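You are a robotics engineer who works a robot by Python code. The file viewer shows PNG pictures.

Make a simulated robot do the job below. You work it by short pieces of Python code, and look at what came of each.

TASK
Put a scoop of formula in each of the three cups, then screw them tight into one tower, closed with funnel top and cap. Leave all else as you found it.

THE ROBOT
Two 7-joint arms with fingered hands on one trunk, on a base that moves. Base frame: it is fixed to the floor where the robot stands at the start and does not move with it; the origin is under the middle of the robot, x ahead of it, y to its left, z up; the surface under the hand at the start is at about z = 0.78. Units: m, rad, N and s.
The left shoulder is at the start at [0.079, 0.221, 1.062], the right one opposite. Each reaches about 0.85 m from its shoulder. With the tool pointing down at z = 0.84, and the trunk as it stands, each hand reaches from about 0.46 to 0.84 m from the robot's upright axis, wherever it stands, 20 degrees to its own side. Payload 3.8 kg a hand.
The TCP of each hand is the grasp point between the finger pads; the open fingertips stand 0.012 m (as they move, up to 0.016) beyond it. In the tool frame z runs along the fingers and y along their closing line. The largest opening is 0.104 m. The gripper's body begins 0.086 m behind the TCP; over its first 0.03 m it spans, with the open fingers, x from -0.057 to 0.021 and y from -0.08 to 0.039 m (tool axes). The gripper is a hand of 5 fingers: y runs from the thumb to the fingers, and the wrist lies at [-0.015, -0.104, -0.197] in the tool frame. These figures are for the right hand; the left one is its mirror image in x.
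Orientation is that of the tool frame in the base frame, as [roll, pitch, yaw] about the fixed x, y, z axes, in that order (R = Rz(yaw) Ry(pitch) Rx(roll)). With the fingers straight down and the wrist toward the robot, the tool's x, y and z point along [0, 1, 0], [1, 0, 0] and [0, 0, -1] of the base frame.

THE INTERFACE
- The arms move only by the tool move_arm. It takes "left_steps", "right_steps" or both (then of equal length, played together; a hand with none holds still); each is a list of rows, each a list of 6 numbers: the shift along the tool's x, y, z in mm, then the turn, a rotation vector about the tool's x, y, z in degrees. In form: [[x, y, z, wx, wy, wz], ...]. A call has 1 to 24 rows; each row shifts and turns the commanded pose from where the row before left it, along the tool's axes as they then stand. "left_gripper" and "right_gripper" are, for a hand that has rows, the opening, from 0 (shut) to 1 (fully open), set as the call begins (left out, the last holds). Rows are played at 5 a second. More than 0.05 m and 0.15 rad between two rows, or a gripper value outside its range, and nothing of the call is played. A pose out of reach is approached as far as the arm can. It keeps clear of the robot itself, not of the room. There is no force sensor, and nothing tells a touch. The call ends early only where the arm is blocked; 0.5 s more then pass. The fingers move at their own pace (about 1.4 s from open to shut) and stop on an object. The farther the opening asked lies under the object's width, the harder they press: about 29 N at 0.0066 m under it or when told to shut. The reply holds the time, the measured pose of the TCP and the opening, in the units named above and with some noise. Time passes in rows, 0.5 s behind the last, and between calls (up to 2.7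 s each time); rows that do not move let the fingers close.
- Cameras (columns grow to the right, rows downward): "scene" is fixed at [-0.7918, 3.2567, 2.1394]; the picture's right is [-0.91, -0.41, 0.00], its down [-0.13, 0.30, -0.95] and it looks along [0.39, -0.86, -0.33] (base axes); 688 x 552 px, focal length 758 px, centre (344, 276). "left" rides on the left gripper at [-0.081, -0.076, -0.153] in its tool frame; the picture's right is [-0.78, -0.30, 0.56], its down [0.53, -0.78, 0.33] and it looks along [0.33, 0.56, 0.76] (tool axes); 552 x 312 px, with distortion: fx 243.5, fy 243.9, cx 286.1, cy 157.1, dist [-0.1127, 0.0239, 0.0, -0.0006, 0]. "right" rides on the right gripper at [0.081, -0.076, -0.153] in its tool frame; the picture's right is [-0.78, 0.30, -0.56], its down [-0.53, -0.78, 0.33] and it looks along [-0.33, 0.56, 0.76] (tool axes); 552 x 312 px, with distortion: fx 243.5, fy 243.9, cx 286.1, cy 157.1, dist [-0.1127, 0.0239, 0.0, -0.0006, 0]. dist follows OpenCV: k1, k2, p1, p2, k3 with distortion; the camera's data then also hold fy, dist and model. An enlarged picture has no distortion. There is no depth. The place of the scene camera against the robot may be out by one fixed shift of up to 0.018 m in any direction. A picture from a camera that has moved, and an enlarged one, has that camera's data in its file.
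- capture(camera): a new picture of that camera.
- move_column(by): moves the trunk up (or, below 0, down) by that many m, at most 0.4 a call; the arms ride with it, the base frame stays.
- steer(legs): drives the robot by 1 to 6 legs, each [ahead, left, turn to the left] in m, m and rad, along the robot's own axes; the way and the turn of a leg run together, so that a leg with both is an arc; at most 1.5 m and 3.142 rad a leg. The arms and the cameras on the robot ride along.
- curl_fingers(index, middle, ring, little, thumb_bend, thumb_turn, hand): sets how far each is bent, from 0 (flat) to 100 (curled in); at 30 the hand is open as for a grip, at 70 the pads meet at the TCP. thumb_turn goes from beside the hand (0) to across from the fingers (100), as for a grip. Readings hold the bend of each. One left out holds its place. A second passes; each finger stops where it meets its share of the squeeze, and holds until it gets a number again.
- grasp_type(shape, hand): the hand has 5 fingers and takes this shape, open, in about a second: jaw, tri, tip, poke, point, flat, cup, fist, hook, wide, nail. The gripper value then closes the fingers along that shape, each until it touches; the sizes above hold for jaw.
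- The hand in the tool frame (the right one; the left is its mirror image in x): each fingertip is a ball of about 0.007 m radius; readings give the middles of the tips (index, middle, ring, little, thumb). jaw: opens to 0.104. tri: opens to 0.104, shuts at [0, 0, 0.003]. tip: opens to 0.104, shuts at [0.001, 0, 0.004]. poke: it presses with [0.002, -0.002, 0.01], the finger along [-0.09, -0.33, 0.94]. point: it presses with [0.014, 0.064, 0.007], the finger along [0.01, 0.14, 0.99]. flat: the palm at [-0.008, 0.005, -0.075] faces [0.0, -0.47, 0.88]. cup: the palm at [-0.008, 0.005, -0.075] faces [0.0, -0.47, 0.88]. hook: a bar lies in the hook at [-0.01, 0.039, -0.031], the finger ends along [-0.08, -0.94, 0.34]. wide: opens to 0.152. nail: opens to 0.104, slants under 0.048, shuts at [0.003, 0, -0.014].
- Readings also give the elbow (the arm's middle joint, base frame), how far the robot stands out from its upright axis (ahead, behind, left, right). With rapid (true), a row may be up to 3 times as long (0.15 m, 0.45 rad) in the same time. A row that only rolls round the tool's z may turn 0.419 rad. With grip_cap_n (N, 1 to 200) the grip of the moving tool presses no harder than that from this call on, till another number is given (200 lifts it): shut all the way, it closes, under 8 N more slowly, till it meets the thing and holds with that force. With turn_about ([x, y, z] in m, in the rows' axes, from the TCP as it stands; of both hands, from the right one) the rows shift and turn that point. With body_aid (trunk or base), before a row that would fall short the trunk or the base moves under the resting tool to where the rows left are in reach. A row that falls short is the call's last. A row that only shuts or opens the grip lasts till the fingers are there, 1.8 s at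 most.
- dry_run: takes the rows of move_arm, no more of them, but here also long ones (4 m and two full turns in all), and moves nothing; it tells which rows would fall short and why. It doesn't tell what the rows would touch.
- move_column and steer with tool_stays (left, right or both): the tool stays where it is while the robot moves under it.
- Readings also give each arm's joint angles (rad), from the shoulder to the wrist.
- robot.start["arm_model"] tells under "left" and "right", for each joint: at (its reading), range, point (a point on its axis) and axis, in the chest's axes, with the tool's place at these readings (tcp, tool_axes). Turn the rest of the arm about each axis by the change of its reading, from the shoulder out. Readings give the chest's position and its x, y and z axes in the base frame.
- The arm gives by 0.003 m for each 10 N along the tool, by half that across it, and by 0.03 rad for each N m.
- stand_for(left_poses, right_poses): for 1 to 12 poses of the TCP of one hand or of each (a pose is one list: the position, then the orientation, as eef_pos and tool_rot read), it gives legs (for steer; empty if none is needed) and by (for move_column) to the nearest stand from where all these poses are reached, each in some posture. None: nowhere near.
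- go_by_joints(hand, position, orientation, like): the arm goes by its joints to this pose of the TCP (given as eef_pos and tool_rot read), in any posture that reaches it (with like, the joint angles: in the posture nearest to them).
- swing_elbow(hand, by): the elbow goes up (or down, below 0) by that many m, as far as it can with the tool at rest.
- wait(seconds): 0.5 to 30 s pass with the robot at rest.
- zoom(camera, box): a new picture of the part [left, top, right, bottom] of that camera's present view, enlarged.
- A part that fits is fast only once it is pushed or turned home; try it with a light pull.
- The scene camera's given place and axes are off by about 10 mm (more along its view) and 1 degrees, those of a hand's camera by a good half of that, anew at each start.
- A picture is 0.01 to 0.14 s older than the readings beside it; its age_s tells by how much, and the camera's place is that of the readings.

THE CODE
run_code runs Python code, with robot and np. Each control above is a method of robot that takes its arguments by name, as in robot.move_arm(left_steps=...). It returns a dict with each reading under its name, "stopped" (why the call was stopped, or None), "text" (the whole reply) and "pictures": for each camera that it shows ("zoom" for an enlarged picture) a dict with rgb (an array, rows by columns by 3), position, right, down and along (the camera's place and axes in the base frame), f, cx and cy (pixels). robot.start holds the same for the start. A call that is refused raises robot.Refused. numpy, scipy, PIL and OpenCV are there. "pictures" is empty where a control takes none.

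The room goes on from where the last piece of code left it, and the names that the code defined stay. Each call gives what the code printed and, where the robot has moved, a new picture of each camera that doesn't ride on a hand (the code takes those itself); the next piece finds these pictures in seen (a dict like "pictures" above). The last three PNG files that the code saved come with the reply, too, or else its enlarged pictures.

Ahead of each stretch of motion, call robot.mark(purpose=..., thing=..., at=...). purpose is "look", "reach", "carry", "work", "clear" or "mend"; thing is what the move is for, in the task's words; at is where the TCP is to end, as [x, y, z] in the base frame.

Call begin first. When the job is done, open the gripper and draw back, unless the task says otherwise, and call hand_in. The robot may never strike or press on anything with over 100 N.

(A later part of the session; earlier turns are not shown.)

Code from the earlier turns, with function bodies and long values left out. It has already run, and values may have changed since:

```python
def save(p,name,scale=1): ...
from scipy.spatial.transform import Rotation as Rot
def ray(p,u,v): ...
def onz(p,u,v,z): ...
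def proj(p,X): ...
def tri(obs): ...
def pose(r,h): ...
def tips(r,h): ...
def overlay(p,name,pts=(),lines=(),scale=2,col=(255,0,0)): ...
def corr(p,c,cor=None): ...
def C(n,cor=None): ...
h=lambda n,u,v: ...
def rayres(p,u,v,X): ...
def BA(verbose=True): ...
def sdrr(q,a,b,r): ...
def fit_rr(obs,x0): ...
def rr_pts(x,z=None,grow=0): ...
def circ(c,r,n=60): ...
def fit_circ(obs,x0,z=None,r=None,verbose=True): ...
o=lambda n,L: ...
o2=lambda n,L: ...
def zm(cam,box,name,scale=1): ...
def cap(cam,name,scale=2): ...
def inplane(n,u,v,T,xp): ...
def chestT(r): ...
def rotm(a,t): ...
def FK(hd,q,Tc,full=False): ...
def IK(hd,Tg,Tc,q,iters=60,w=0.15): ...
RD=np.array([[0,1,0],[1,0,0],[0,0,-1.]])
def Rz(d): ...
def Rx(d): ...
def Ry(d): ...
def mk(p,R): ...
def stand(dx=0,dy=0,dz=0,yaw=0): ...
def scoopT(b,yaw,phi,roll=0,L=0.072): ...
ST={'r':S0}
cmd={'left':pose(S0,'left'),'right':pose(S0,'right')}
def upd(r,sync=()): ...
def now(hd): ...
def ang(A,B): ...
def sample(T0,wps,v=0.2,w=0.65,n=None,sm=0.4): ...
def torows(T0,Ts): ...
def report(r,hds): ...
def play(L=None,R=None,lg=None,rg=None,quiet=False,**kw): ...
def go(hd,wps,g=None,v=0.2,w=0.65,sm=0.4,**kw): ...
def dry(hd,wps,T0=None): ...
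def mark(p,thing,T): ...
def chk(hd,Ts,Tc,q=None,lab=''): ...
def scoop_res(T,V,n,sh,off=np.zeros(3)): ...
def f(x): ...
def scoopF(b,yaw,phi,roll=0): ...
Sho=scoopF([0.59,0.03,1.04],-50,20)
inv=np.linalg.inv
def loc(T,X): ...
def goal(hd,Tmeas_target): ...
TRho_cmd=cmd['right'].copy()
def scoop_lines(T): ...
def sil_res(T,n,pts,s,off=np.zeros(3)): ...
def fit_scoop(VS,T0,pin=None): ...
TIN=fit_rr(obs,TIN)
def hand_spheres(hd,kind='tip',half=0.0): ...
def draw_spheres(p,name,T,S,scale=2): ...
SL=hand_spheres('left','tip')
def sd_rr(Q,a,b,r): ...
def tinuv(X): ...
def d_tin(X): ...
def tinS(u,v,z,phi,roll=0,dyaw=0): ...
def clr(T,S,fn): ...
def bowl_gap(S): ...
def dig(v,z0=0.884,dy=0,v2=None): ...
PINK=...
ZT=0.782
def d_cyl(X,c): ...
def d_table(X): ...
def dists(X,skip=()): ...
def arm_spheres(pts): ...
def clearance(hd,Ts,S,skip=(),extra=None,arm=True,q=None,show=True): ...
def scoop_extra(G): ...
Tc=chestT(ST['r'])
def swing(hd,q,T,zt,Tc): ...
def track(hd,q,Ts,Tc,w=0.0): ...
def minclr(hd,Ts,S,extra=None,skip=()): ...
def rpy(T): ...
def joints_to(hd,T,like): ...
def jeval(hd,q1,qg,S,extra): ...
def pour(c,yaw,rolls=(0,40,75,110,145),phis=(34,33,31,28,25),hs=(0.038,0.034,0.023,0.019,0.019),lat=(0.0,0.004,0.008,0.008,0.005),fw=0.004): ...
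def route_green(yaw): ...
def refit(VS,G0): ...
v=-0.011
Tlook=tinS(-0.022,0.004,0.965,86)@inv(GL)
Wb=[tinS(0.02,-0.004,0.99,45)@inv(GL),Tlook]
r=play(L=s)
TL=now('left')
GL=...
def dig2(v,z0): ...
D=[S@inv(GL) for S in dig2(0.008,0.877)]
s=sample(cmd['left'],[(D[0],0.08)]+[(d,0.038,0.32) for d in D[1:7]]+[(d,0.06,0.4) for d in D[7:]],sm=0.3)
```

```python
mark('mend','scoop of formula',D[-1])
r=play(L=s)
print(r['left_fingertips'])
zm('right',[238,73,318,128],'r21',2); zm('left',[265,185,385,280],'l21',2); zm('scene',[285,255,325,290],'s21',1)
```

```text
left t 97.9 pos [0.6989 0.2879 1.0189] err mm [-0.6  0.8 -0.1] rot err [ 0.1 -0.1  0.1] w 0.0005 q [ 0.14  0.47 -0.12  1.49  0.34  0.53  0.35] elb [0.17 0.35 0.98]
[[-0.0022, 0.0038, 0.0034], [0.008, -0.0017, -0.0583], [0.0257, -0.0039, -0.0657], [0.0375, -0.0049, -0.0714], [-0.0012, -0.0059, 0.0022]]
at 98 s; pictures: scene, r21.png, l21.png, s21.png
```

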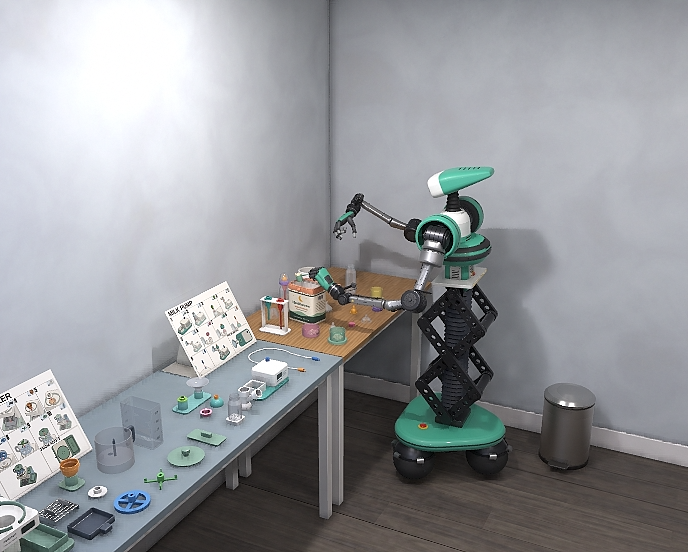

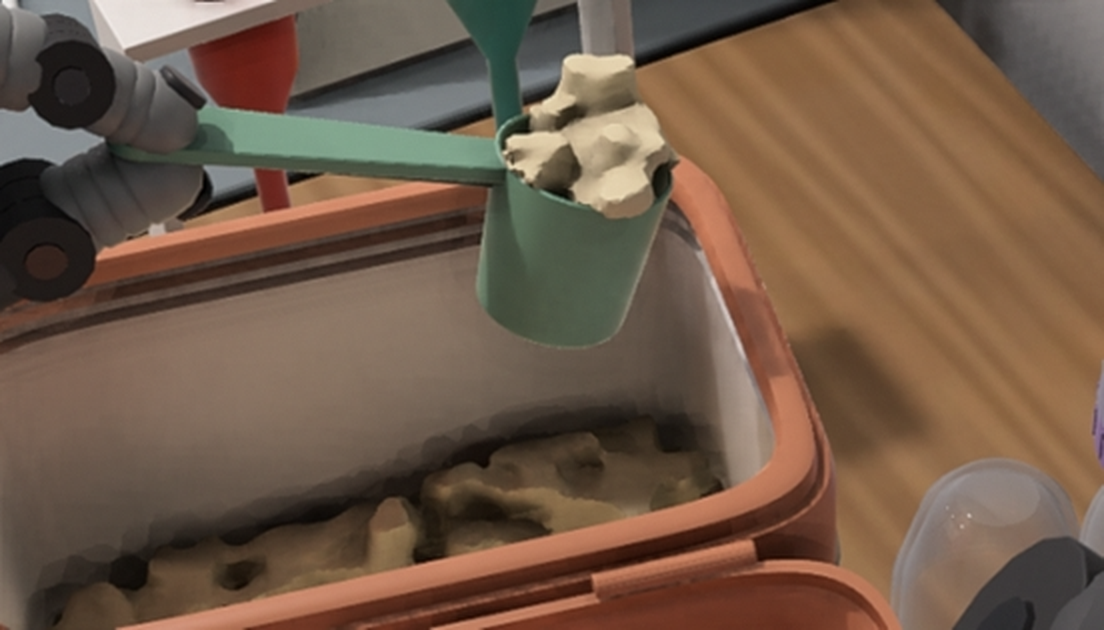

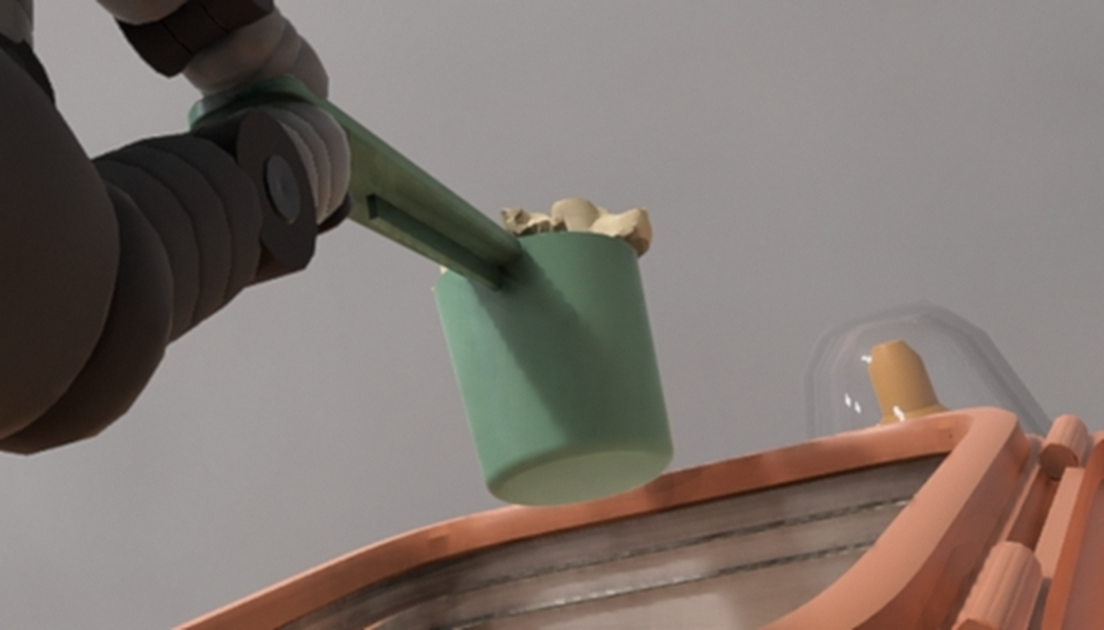

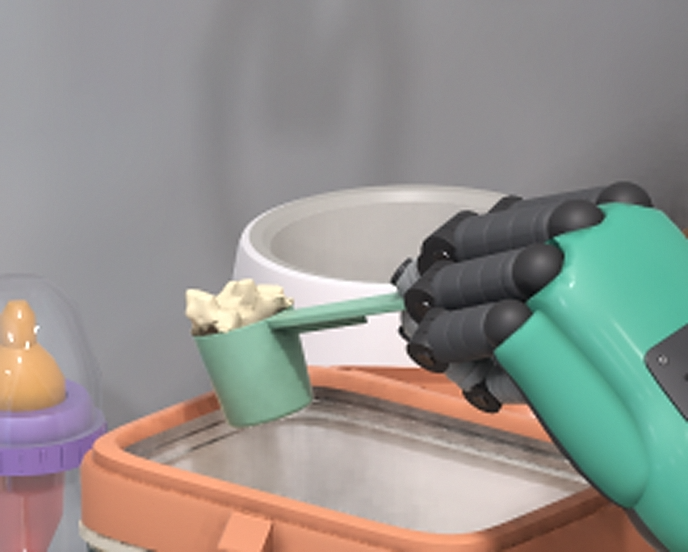

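```python
GL=GL_load=refit({'l21':dict(sil=[(436,290),(460,385),(488,484),(515,501),(560,505),(620,491),(673,455),(655,345),(636,252),(610,237),(565,232)],s=2),
 'r21':dict(sil=[(488,200),(476,285),(484,312),(525,338),(570,349),(610,338),(640,275),(668,200)],j1=(497,139),j2=(506,170),s=2),
 's21':dict(sil=[(192,338),(208,380),(227,422),(270,421),(312,400),(305,360)],s=1)},GL)
def other_clear(hd,Ts,S,So,q=None):
    od='right' if hd=='left' else 'left'; To=now(od); Tc=chestT(ST['r'])
    pts=FK(od,ST['r'][od+'_joint angles'],Tc,True)[2]; O=np.r_[np.c_[So[:,:3]@To[:3,:3].T+To[:3,3],So[:,3]],arm_spheres(pts)]
    q=np.array(ST['r'][hd+'_joint angles']) if q is None else q; out=[]
    for T in Ts:
        q,e,m,pts=IK(hd,T,Tc,q,iters=6,w=0); X=np.r_[np.c_[S[:,:3]@T[:3,:3].T+T[:3,3],S[:,3]],arm_spheres(pts)]
        d=np.linalg.norm(X[:,None,:3]-O[None,:,:3],axis=2)-X[:,None,3]-O[None,:,3]; i,j=np.unravel_index(d.argmin(),d.shape); out.append('%d(%d,%d)'%(d.min()*1000,i,j))
    print('other:',' '.join(out))
SRtri=hand_spheres('right','tri',0.027)
YEL=np.array([0.5228,-0.1075,0.841,0.031]); yaw=-50
Py=[S@inv(GL) for S in pour(YEL,yaw,lat=(0.0,0.004,0.008,0.007,0.004),fw=0.002,hs=(0.039,0.035,0.024,0.02,0.02))]
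Wy=[scoopF([0.72,0.24,1.015],-18,21)@inv(GL),scoopF([0.60,0.11,1.0],-35,24)@inv(GL),scoopF([0.528,-0.085,0.93],yaw,30)@inv(GL)]
s=sample(cmd['left'],Wy+[(Py[0],0.08)],v=0.125,sm=0.6); s2=sample(Py[0],Py[1:],w=0.6); print(len(s),len(s2))
clearance('left',s+s2[::2],SL,extra=scoop_extra(GL)); clearance('left',s[-4:]+s2[::2],SL)
other_clear('left',s+s2[::2],np.r_[SL,scoop_extra(GL)],SRtri)
print(np.round(track('left',np.array(ST['r']['left_joint angles']),s+s2,Tc)[::4],2))
dry('left',Wy+Py)
```

```text
rms 0.7263446717384657 offs [-0.0006  0.0008  0.0017 -0.0002 -0.001  -0.0023  0.      0.0002 -0.0008]
[ 0.001  -0.0105  0.075 ] [9.944  1.2158 6.5898] pinch in scoop [-0.0008 -0.0029 -0.0728]
23 24
22:tin/o93 28:tin/o96 20:tin/o95 15:tin/o106 16:tin/o104 24:tin/o104 27:tin/o104 29:tin/o104 31:tin/o104 33:tin/o104 42:tin/o91 60:tin/o90 81:tin/o90 105:tin/o90 102:cteat/a114 85:yellow/o94 67:yellow/o106 53:yellow/o105 40:yellow/o105 26:yellow/o105 14:yellow/o105 6:yellow/o105 3:yellow/o105 3:yellow/o105 2:yellow/o106 2:yellow/o106 2:yellow/o94 1:yellow/o95 0:yellow/o95 3:yellow/o95 2:yellow/o83 1:yellow/o83 1:yellow/o83 3:yellow/o83 5:yellow/o83 | margin 0.46 err 0.000
88:table/a78 77:yellow/h45 70:yellow/h45 67:yellow/h45 66:yellow/h45 65:cteat/a78 53:cteat/a78 56:cteat/a78 60:yellow/h45 55:cteat/h77 47:cteat/h77 54:yellow/h45 52:yellow/h0 50:yellow/h0 49:yellow/h0 48:yellow/h0 | margin 0.61 err 0.000
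other: 277(3,0) 269(3,0) 255(84,0) 236(84,0) 217(84,0) 200(84,0) 185(84,0) 173(83,0) 165(83,0) 161(82,12) 160(82,12) 162(81,12) 166(83,46) 168(3,46) 165(3,46) 165(3,46) 168(3,46) 174(7,46) 180(7,46) 187(35,46) 192(34,46) 194(34,46) 196(34,46) 195(34,46) 188(34,46) 182(34,46) 178(34,46) 179(65,46) 182(65,46) 188(65,46) 187(69,46) 175(114,0) 160(114,0) 148(114,46) 143(114,46)
[[ 0.12  0.48 -0.11  1.54  0.35  0.5   0.35  0.98  0.  ]
 [-0.1   0.58 -0.08  1.84  0.34  0.42  0.36  0.99  0.  ]
 [-0.26  0.66 -0.14  2.03  0.32  0.44  0.38  1.01  0.  ]
 [-0.24  0.65 -0.33  2.07  0.25  0.41  0.35  1.    0.  ]
 [-0.13  0.57 -0.57  2.02  0.16  0.36  0.31  0.98  0.  ]
 [-0.08  0.47 -0.69  1.9   0.11  0.33  0.28  0.97  0.  ]
 [ 0.    0.52 -0.76  1.85  0.07  0.36  0.29  0.97  0.  ]
 [ 0.34  0.7  -1.    1.77 -0.12  0.51  0.37  1.01  0.  ]
 [ 0.64  0.75 -1.21  1.7  -0.38  0.64  0.42  1.05  0.  ]
 [ 0.89  0.74 -1.38  1.68 -0.67  0.72  0.43  1.08  0.  ]
 [ 1.11  0.72 -1.54  1.74 -0.99  0.75  0.48  1.12  0.  ]
 [ 1.32  0.67 -1.72  1.86 -1.38  0.75  0.61  1.16  0.  ]]
left dry: every row is in reach
left fingertips at the last pose, as now bent (base frame): [[0.483, -0.055, 0.891], [0.456, -0.019, 0.934], [0.448, -0.026, 0.949], [0.441, -0.031, 0.96], [0.491, -0.055, 0.898]]
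at 98 s; pictures: scene
```

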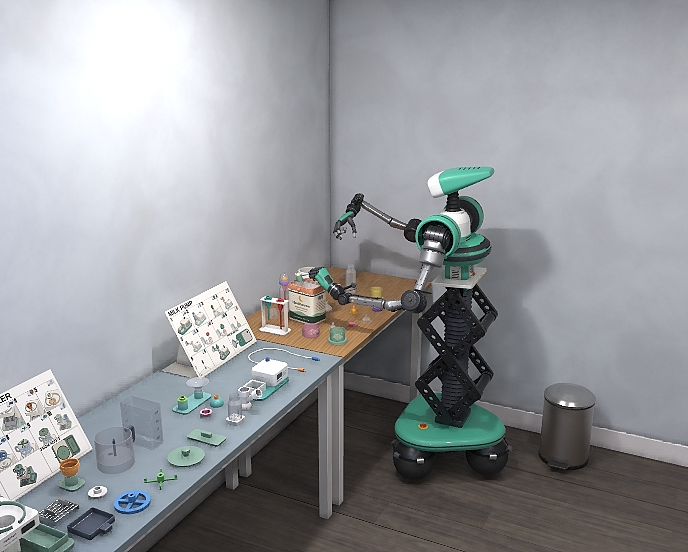

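```python
YEL[2]=0.843
Py=[S@inv(GL) for S in pour(YEL,yaw,lat=(0.0,0.004,0.008,0.007,0.004),fw=0.002,hs=(0.039,0.035,0.025,0.021,0.021))]
s=sample(cmd['left'],Wy+[(Py[0],0.08)],v=0.125,sm=0.6)
mark('carry','scoop of formula',Py[0])
r=play(L=s)
zm('left',[245,175,405,300],'l22',2); zm('scene',[355,268,400,310],'s22',1); cap('right','r22')
TL=now('left'); overlay(C('l22'),'l22.png',lines=scoop_lines(TL@GL)+[circ(YEL,YEL[3])]); overlay(C('s22'),'s22.png',lines=scoop_lines(TL@GL)+[circ(YEL,YEL[3])],scale=1)
```

```text
left t 103.0 pos [ 0.4834 -0.0588  0.9218] err mm [-0.2  0.4 -0.4] rot err [-0.2 -0.  -0. ] w 0.0 q [-0.08  0.45 -0.7   1.86  0.09  0.34  0.27] elb [0.1  0.33 0.97]
at 103 s; pictures: scene, r22.png, l22.png, s22.png
```

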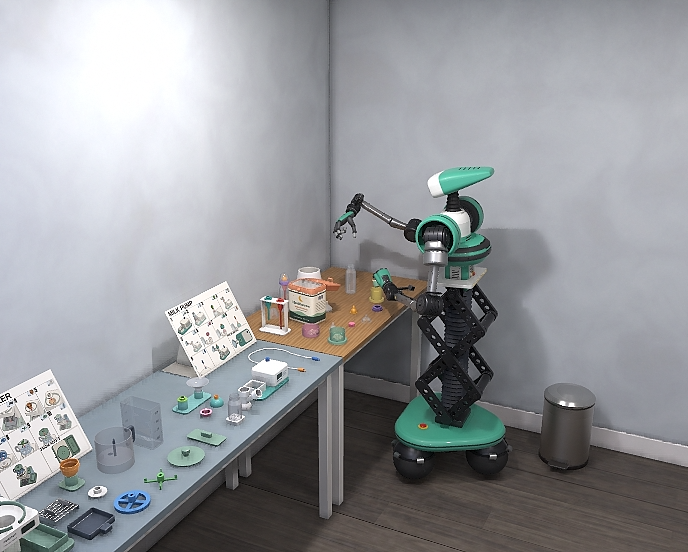

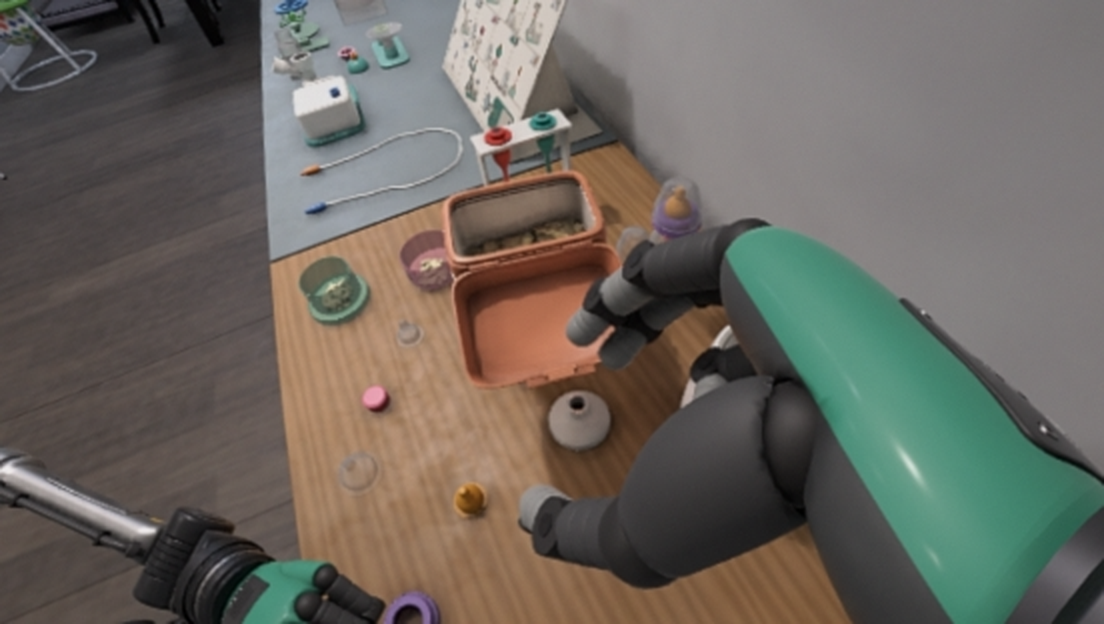

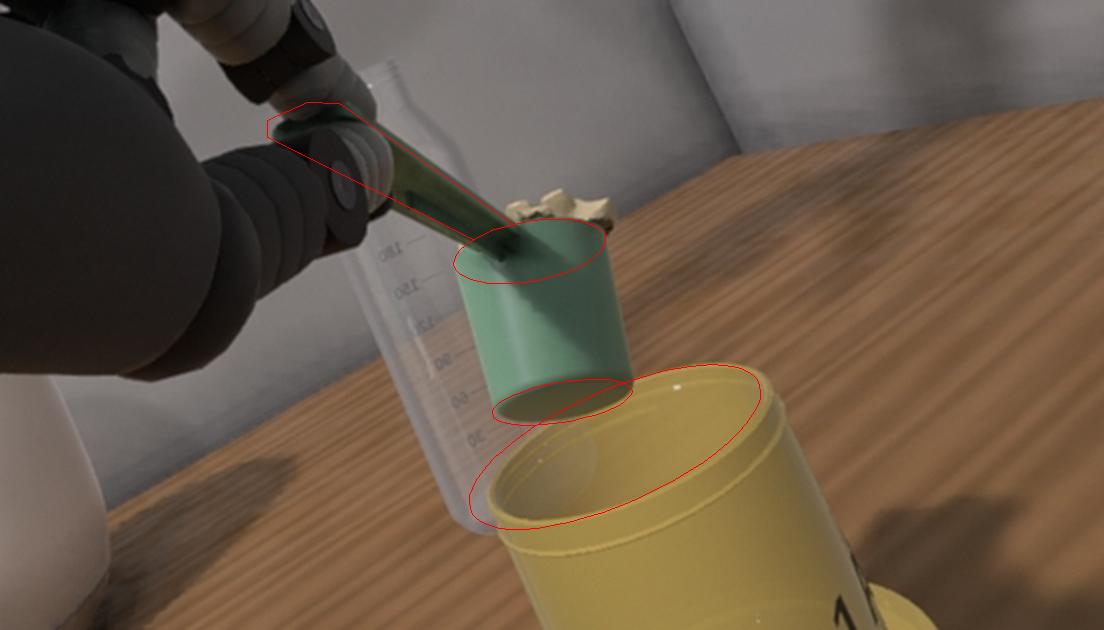

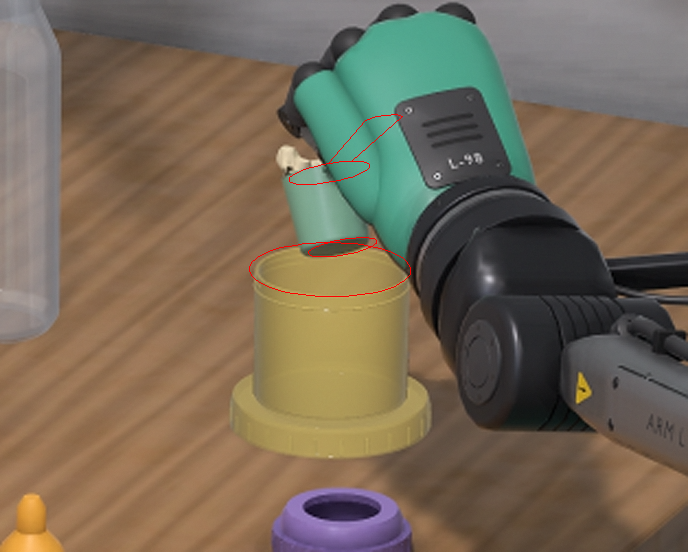

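```python
sh=Rz(yaw)@np.array([0.001,-0.002,-0.001])
Py=[mk(sh,np.eye(3))@T for T in Py]
mark('work','scoop of formula into yellow cup',Py[-1])
s=sample(cmd['left'],Py[1:],w=0.6,sm=0.4)
r=play(L=s)
cap('left','l23'); zm('scene',[355,268,400,310],'s23',1); zm('left',[275,140,400,260],'l23a',2)
```

```text
left t 108.3 pos [ 0.4833 -0.0566  0.8984] err mm [-0.1 -0.2  1. ] rot err [-0.1  0.   0.3] w 0.0 q [ 1.33  0.65 -1.73  1.88 -1.51  0.77  0.66] elb [0.36 0.37 1.16]
at 108 s; pictures: scene, l23.png, s23.png, l23a.png
```

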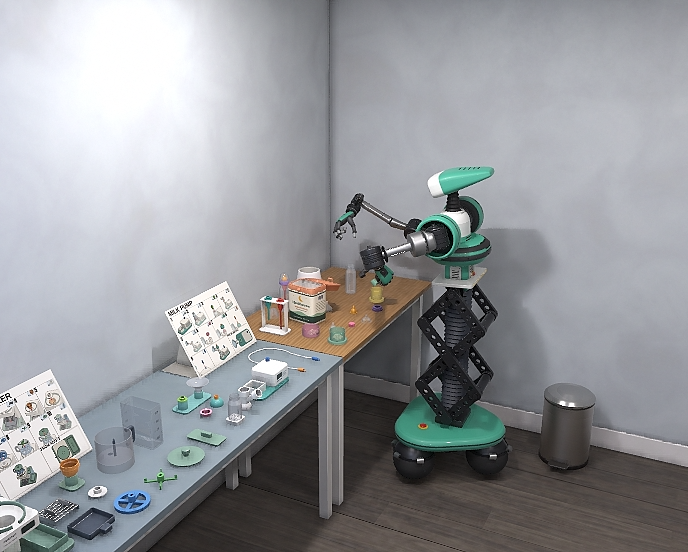

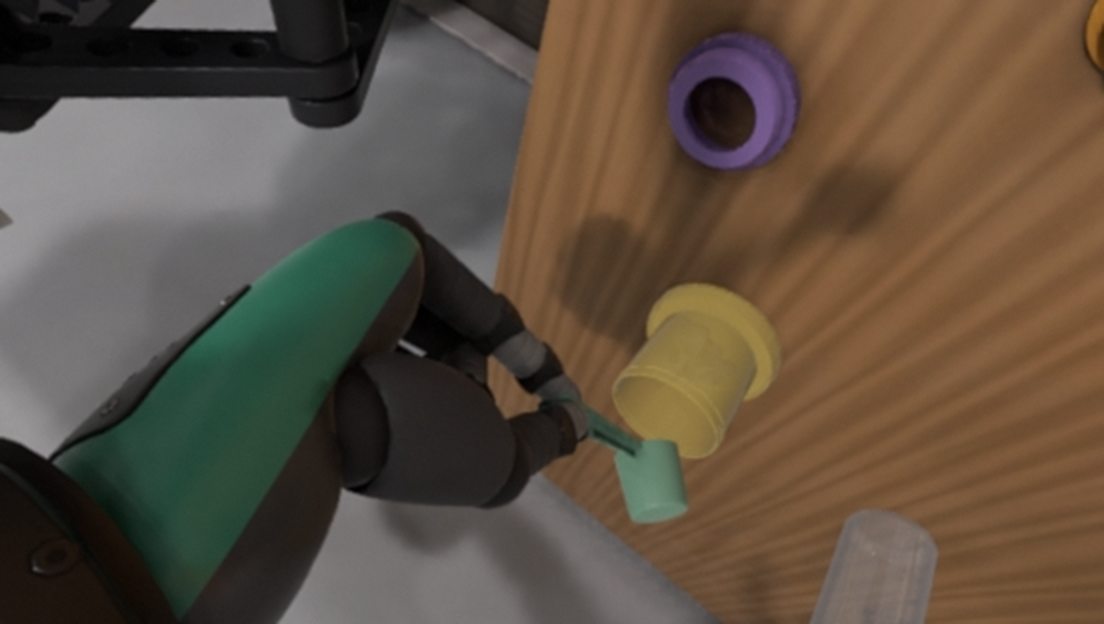

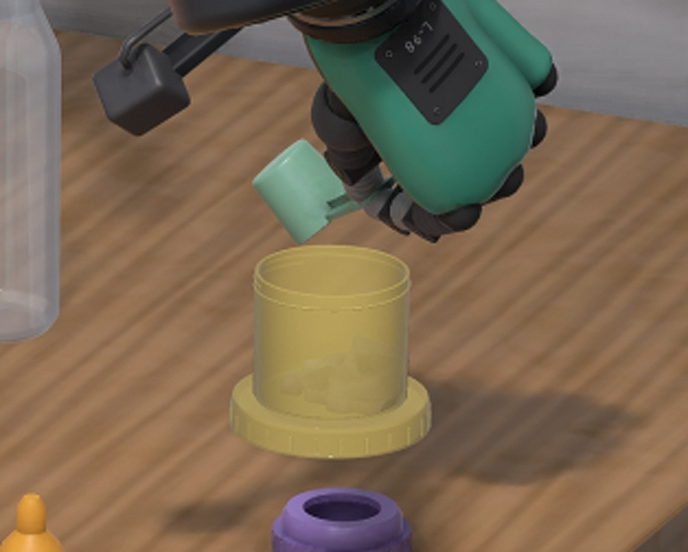

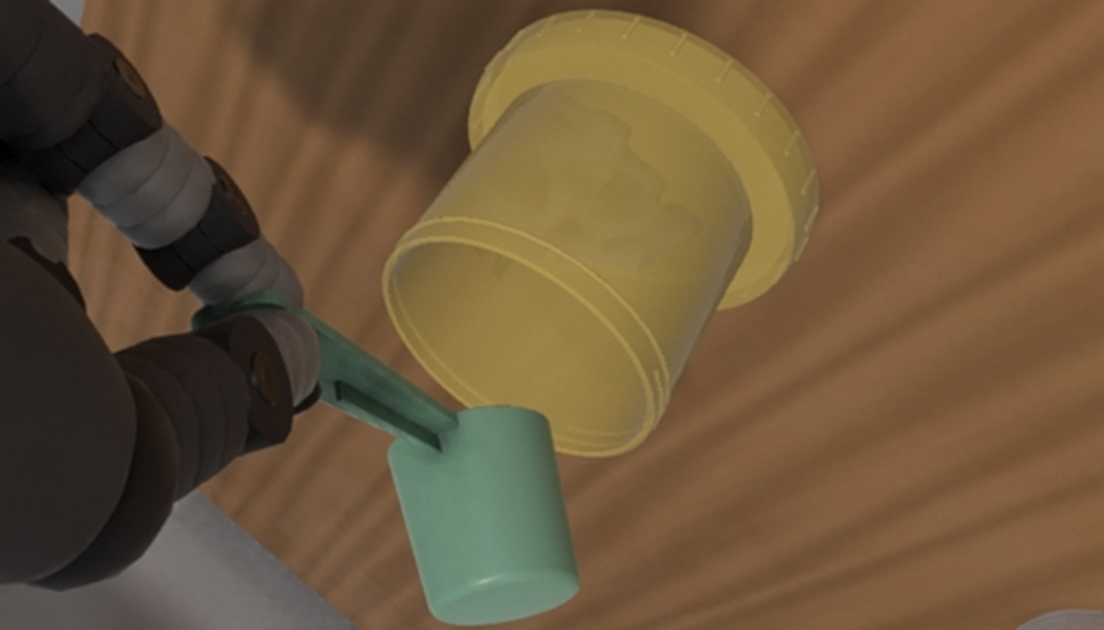

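```python
GL=mk([0.0005,-0.009,0.075],Rot.from_rotvec([9,1,7],degrees=True).as_matrix())
Wb=[scoopF([0.53,-0.10,0.885],-50,28,95)@inv(GL),scoopF([0.555,-0.04,0.96],-50,26,30)@inv(GL),scoopF([0.58,0.025,1.025],-50,21,3)@inv(GL),Sho@inv(GL)]
s=sample(cmd['left'],Wb,w=0.7,v=0.18); print(len(s))
clearance('left',s,SL,extra=scoop_extra(GL)); other_clear('left',s,np.r_[SL,scoop_extra(GL)],SRtri)
print(np.round(track('left',np.array(ST['r']['left_joint angles']),s,Tc)[::3],2)); dry('left',Wb)
```

```text
21
6:yellow/o83 8:yellow/o83 10:yellow/o83 13:yellow/o83 16:yellow/o83 19:yellow/o83 22:yellow/o83 28:yellow/o83 37:yellow/o83 46:yellow/o83 55:yellow/o95 64:yellow/o95 72:yellow/o95 81:yellow/o95 90:yellow/o95 99:cteat/a114 104:cteat/a114 112:cteat/a114 112:tin/o90 110:tin/o102 112:tin/o102 | margin 0.51 err 0.000
other: 142(114,46) 144(114,46) 150(114,46) 158(114,0) 165(114,0) 171(69,46) 175(69,46) 174(41,46) 169(41,46) 164(37,46) 157(37,46) 152(37,46) 149(37,46) 148(37,46) 149(37,46) 151(26,46) 141(78,46) 129(78,46) 118(80,46) 107(82,46) 101(82,46)
[[ 1.33  0.66 -1.71  1.88 -1.47  0.78  0.66  1.16  0.  ]
 [ 1.19  0.73 -1.58  1.82 -1.15  0.74  0.55  1.14  0.  ]
 [ 1.01  0.78 -1.43  1.77 -0.83  0.73  0.47  1.11  0.  ]
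 [ 0.8   0.84 -1.26  1.76 -0.51  0.73  0.41  1.08  0.  ]
 [ 0.59  0.88 -1.08  1.8  -0.19  0.7   0.37  1.07  0.  ]
 [ 0.35  0.9  -0.88  1.88  0.12  0.63  0.34  1.05  0.  ]
 [ 0.12  0.92 -0.62  1.99  0.46  0.58  0.35  1.05  0.  ]]
left dry: every row is in reach
left fingertips at the last pose, as now bent (base frame): [[0.546, 0.082, 1.067], [0.513, 0.136, 1.072], [0.521, 0.153, 1.069], [0.527, 0.164, 1.068], [0.544, 0.085, 1.057]]
at 108 s; pictures: scene
```

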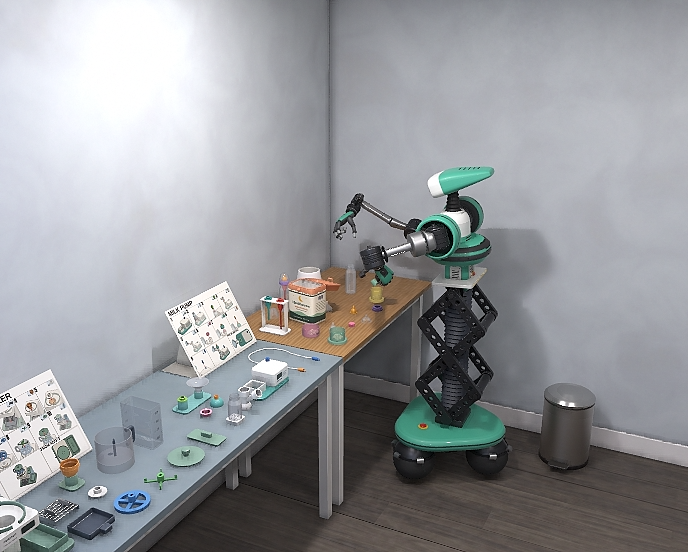

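```python
TRpre=TRho_cmd@mk([0,0,-0.045],np.eye(3))
sR=sample(cmd['right'],[TRpre],v=0.1); sR=[cmd['right']]*(len(s)+1-len(sR))+sR
mark('carry','scoop',Wb[-1])
r=play(L=s,R=sR)
zm('right',[150,140,330,270],'r24',2); zm('left',[255,165,385,270],'l24',2)
```

```text
left t 113.2 pos [0.5435 0.0877 1.0643] err mm [-1.2  1.8  1.2] rot err [-0.3  0.  -0.2] w 0.0 q [ 0.06  0.89 -0.53  2.01  0.52  0.56  0.39] elb [0.14 0.44 1.05]
right t 113.2 pos [0.6113 0.014  1.069 ] err mm [-0.1 -0.3 -1.6] rot err [0.2 0.2 0.1] w 0.054 q [ 0.93  0.22 -0.46  1.34  1.31 -1.51  0.07] elb [ 0.36 -0.27  1.08]
at 113 s; pictures: scene, r24.png, l24.png
```

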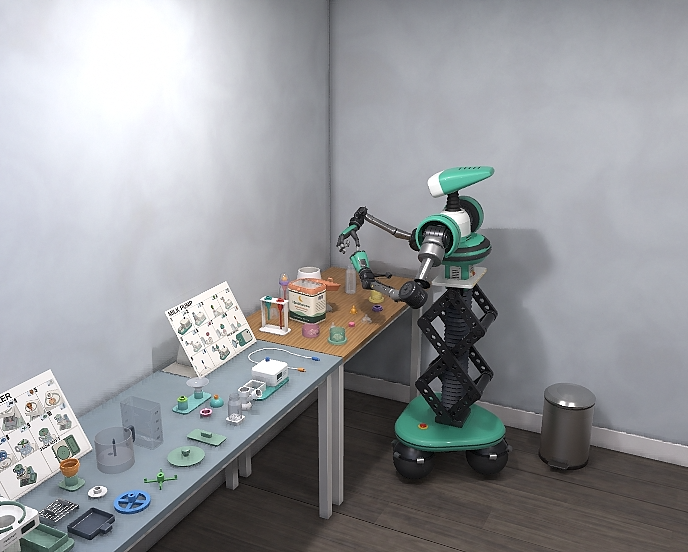

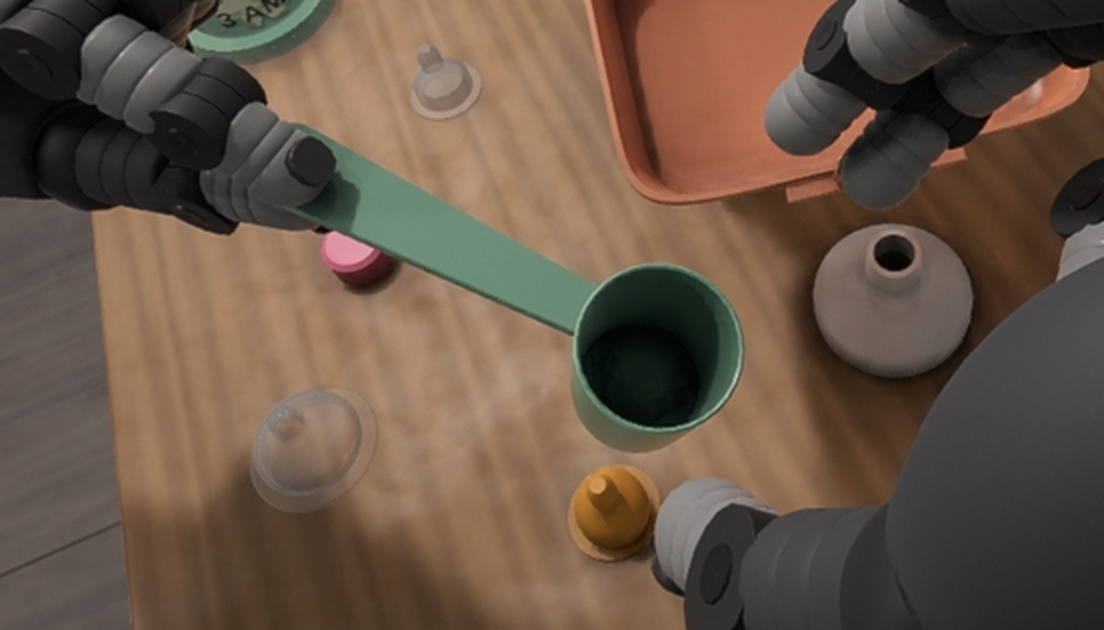

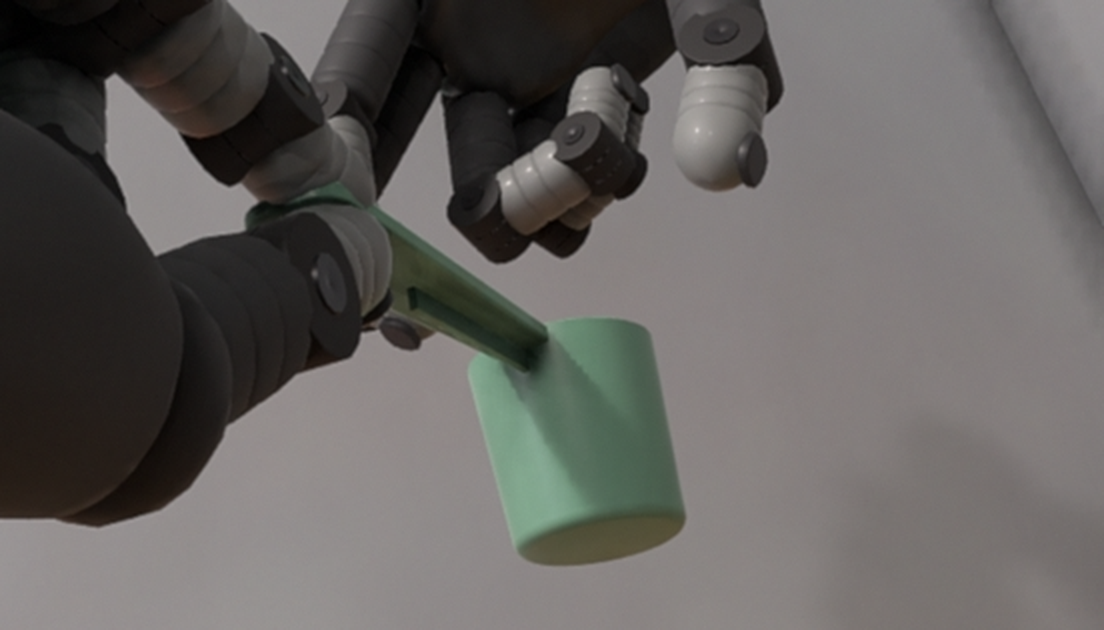

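```python
GL=refit({'l24':dict(sil=[(469,372),(492,460),(517,550),(545,563),(590,564),(645,551),(685,517),(668,420),(650,333),(625,321),(585,318)],s=2),
 'r24':dict(rim=[(573,345),(600,286),(662,264),(720,289),(744,350),(720,410),(655,433),(597,405)],sil=[(573,400),(595,437),(635,451),(675,440)],j1=(597,287),j2=(573,332),s=2)},GL)
Ts=now('left')@GL
GR0=mk([0.0015,-0.001,-0.006],Ry(0)@np.array([[0,0.342,-0.94],[1,0,0],[0,-0.94,-0.342]])); U,_,Vt=np.linalg.svd(GR0[:3,:3]); GR0[:3,:3]=U@Vt
Tg=Ts@inv(GR0); print(inv(now('right'))@Tg)
mark('reach','scoop',Tg)
r=go('right',[goal('right',Tg)],v=0.07)
r=play(R=[cmd['right']],rg=0.0,grip_cap_n=10)
print(r['right_fingertips'])
zm('right',[150,140,330,270],'r25',2); zm('left',[255,165,385,270],'l25',2)
```

```text
rms 0.4653676242703576 offs [ 0.      0.0003 -0.0011 -0.0003  0.0003  0.0003]
[ 0.0031 -0.0097  0.0753] [8.5375 2.6853 6.8002] pinch in scoop [-0.0005 -0.0021 -0.0732]
[[ 0.9988 -0.048  -0.0057  0.0017]
 [ 0.0481  0.9982  0.0359 -0.0002]
 [ 0.004  -0.0361  0.9993  0.0459]
 [ 0.      0.      0.      1.    ]]
right t 114.7 pos [0.5886 0.0343 1.0366] err mm [-1.2 -1.7  0.3] rot err [0.3 0.1 0.4] w 0.054 q [ 0.81  0.23 -0.5   1.48  1.24 -1.42  0.15] elb [ 0.33 -0.27  1.05]
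right t 116.4 pos [0.5888 0.0344 1.0371] err mm [-1.  -1.6  0.8] rot err [0.3 0.1 0.4] w 0.0212 q [ 0.81  0.23 -0.5   1.48  1.24 -1.42  0.15] elb [ 0.33 -0.27  1.05]
[[0.0095, 0.0131, 0.0047], [-0.0095, 0.0178, 0.0046], [-0.0246, -0.0066, -0.0553], [-0.0369, -0.0077, -0.0624], [0.0003, -0.0237, 0.0028]]
at 116 s; pictures: scene, r25.png, l25.png
```

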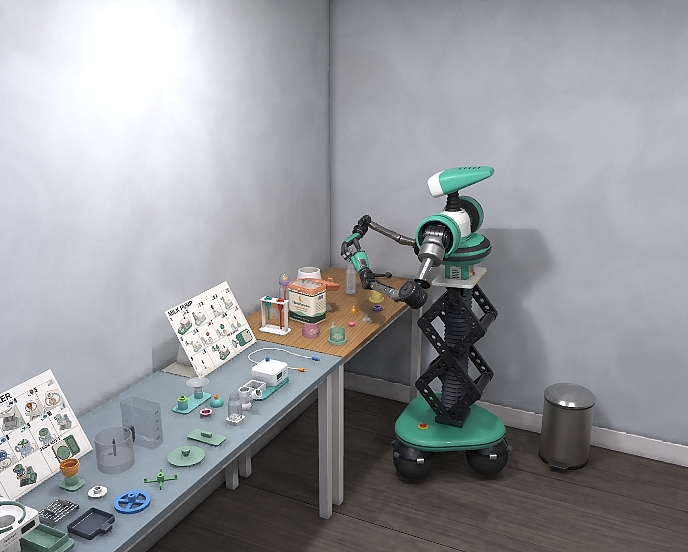

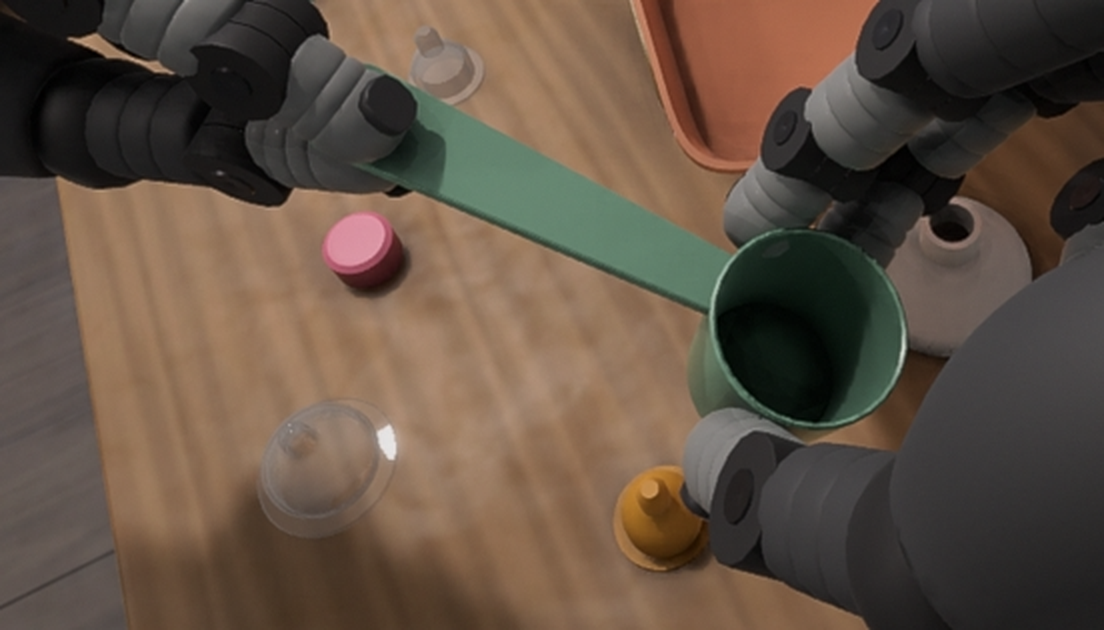

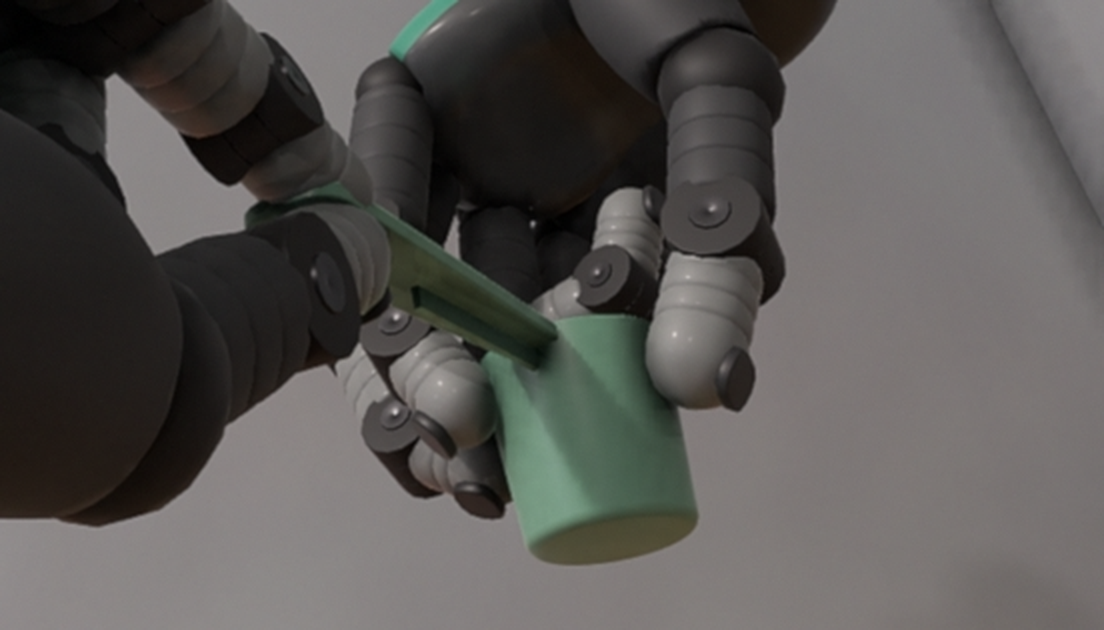

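```python
Tc0=chestT(ST['r']); print(Tc0[:3,3],ST['r']['robot x, y, heading'])
def stand(dx=0,dy=0,yaw=0,dz=0):
    c=np.array([0.088,0,0]); return mk(c+[dx,dy,dz],Rz(yaw))@mk(-c,np.eye(3))@Tc0
def holdT(c,az,th=57,h=0.022,roll=0):
    # left hand: z points to azimuth az, tilted th from straight down, index side up
    R=Rz(az-(-90))@RD@Ry(-th)@Rz(roll); return mk([c[0],c[1],ZT+h],R)
print(holdT([0,0],-60))
def tiltR(p,yaw,b): return mk(p,Rz(yaw)@RD@Ry(b))
TW=np.array([0.50,0.46])
for st in [(0,0.30,0),(0,0.35,0),(-0.02,0.30,15),(0.0,0.30,12),(-0.03,0.36,8)]:
    Tc=stand(*st); print('stand',st)
    for z in [0.868,0.94]:
        q,_,_,_=IK('right',mk([*TW,z],Rz(50)@RD),Tc,[0.9,0.2,-0.8,1.4,0.8,-1.2,0.3]); res={}
        for sgn in [1,-1]:
            qq=q.copy()
            for y in np.arange(50,50+sgn*200,sgn*10):
                qq,e,m,pts=IK('right',mk([*TW,z],Rz(y)@RD),Tc,qq,iters=6,w=0)
                if e>0.002: break
                res[int(y)]=(round(float(m),2),round(float(qq[3]),2))
        ks=[k for k in sorted(res) if res[k][0]>0.15 and res[k][1]>0.45]; print('  z',z,'yaw range',ks[0],ks[-1],res[ks[0]],res[ks[-1]])
    chk('left',[holdT(PINK,-50),holdT(TW,-70)],Tc,q=np.array([0.06,0.89,-0.53,2.01,0.52,0.56,0.39]),lab='  hold')
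    chk('right',[mk([0.5228,-0.1075,0.835],Rz(20)@RD),tiltR([0.6985,0.123,0.826],-14,40),mk([0.5,0.2625,0.795],Rz(40)@RD)],Tc,q=np.array([0.9,0.2,-0.8,1.4,0.8,-1.2,0.3]),lab='  fetch')
```

```text
[0.0768 0.0003 1.2453] [0.0917, -0.0041, 0.001]
[[-0.2723  0.866   0.4193  0.    ]
 [ 0.4717  0.5    -0.7263  0.    ]
 [-0.8387  0.     -0.5446  0.804 ]
 [ 0.      0.      0.      1.    ]]
stand (0, 0.3, 0)
  z 0.868 yaw range -20 140 (0.18, 1.35) (0.2, 0.72)
  z 0.94 yaw range -10 150 (0.18, 1.54) (0.17, 0.74)
  hold ok(m0.52 e0.95) ok(m0.65 e1.03) [-0.29  0.77 -0.36  1.87  0.51 -0.12  1.23]
  fetch ok(m0.77 e1.18) ok(m0.94 e1.02) ok(m0.64 e1.02) [ 0.43  0.62 -0.96  1.88  0.47 -0.95  0.31]
stand (0, 0.35, 0)
  z 0.868 yaw range -20 160 (0.21, 1.55) (0.22, 0.69)
  z 0.94 yaw range 0 170 (0.25, 1.79) (0.19, 0.76)
  hold ok(m0.48 e0.95) ok(m0.62 e1.01) [-0.26  0.64 -0.42  1.89  0.21 -0.21  1.43]
  fetch ok(m0.91 e1.18) ok(m1.02 e1.03) ok(m0.59 e1.03) [ 0.36  0.75 -0.88  1.92  0.57 -0.89  0.22]
stand (-0.02, 0.3, 15)
  z 0.868 yaw range -20 180 (0.16, 1.52) (0.22, 0.46)
  z 0.94 yaw range 0 170 (0.19, 1.77) (0.23, 0.85)
  hold ok(m0.48 e0.96) ok(m0.86 e1.02) [ 0.3   0.73 -0.92  1.65  0.72 -0.14  1.15]
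  fetch ok(m0.70 e1.30) ok(m1.05 e1.05) ok(m0.51 e1.05) [ 0.24  0.88 -0.79  2.01  0.43 -0.88  0.52]
stand (0.0, 0.3, 12)
  z 0.868 yaw range -10 180 (0.23, 1.6) (0.2, 0.54)
  z 0.94 yaw range 0 180 (0.17, 1.77) (0.17, 0.78)
  hold ok(m0.51 e0.96) ok(m0.77 e1.02) [ 0.11  0.77 -0.76  1.75  0.64 -0.14  1.17]
  fetch ok(m0.66 e1.30) ok(m1.01 e1.04) ok(m0.49 e1.04) [ 0.22  0.82 -0.79  2.03  0.39 -0.92  0.48]
stand (-0.03, 0.36, 8)
  z 0.868 yaw range -20 180 (0.2, 1.61) (0.19, 0.51)
  z 0.94 yaw range 0 170 (0.25, 1.84) (0.17, 0.85)
  hold ok(m0.44 e0.96) ok(m0.79 e0.99) [ 0.09  0.61 -0.71  1.73  0.29 -0.24  1.41]
  fetch ok(m0.59 e1.24) ok(m1.19 e1.09) ok(m0.58 e1.09) [ 0.52  0.99 -1.07  1.93  0.61 -0.73  0.46]
at 116 s; pictures: none, as the robot has not moved
```

```python
zm('scene',[305,370,535,520],'s26',2)
L=[circ([0.09,0,0.0],0.32),circ([0.09,0,0.25],0.32),circ([0.09,0.33,0.0],0.32)]
for x in np.arange(-0.3,0.61,0.1): L.append(np.array([[x,-0.4,0],[x,0.8,0]]))
for y in np.arange(-0.4,0.81,0.1): L.append(np.array([[-0.3,y,0],[0.6,y,0]]))
overlay(C('s26'),'s26.png',lines=L,pts=[[0,0,0],[0.4,0.6,0]])
```

```text
at 116 s; pictures: s26.png
```

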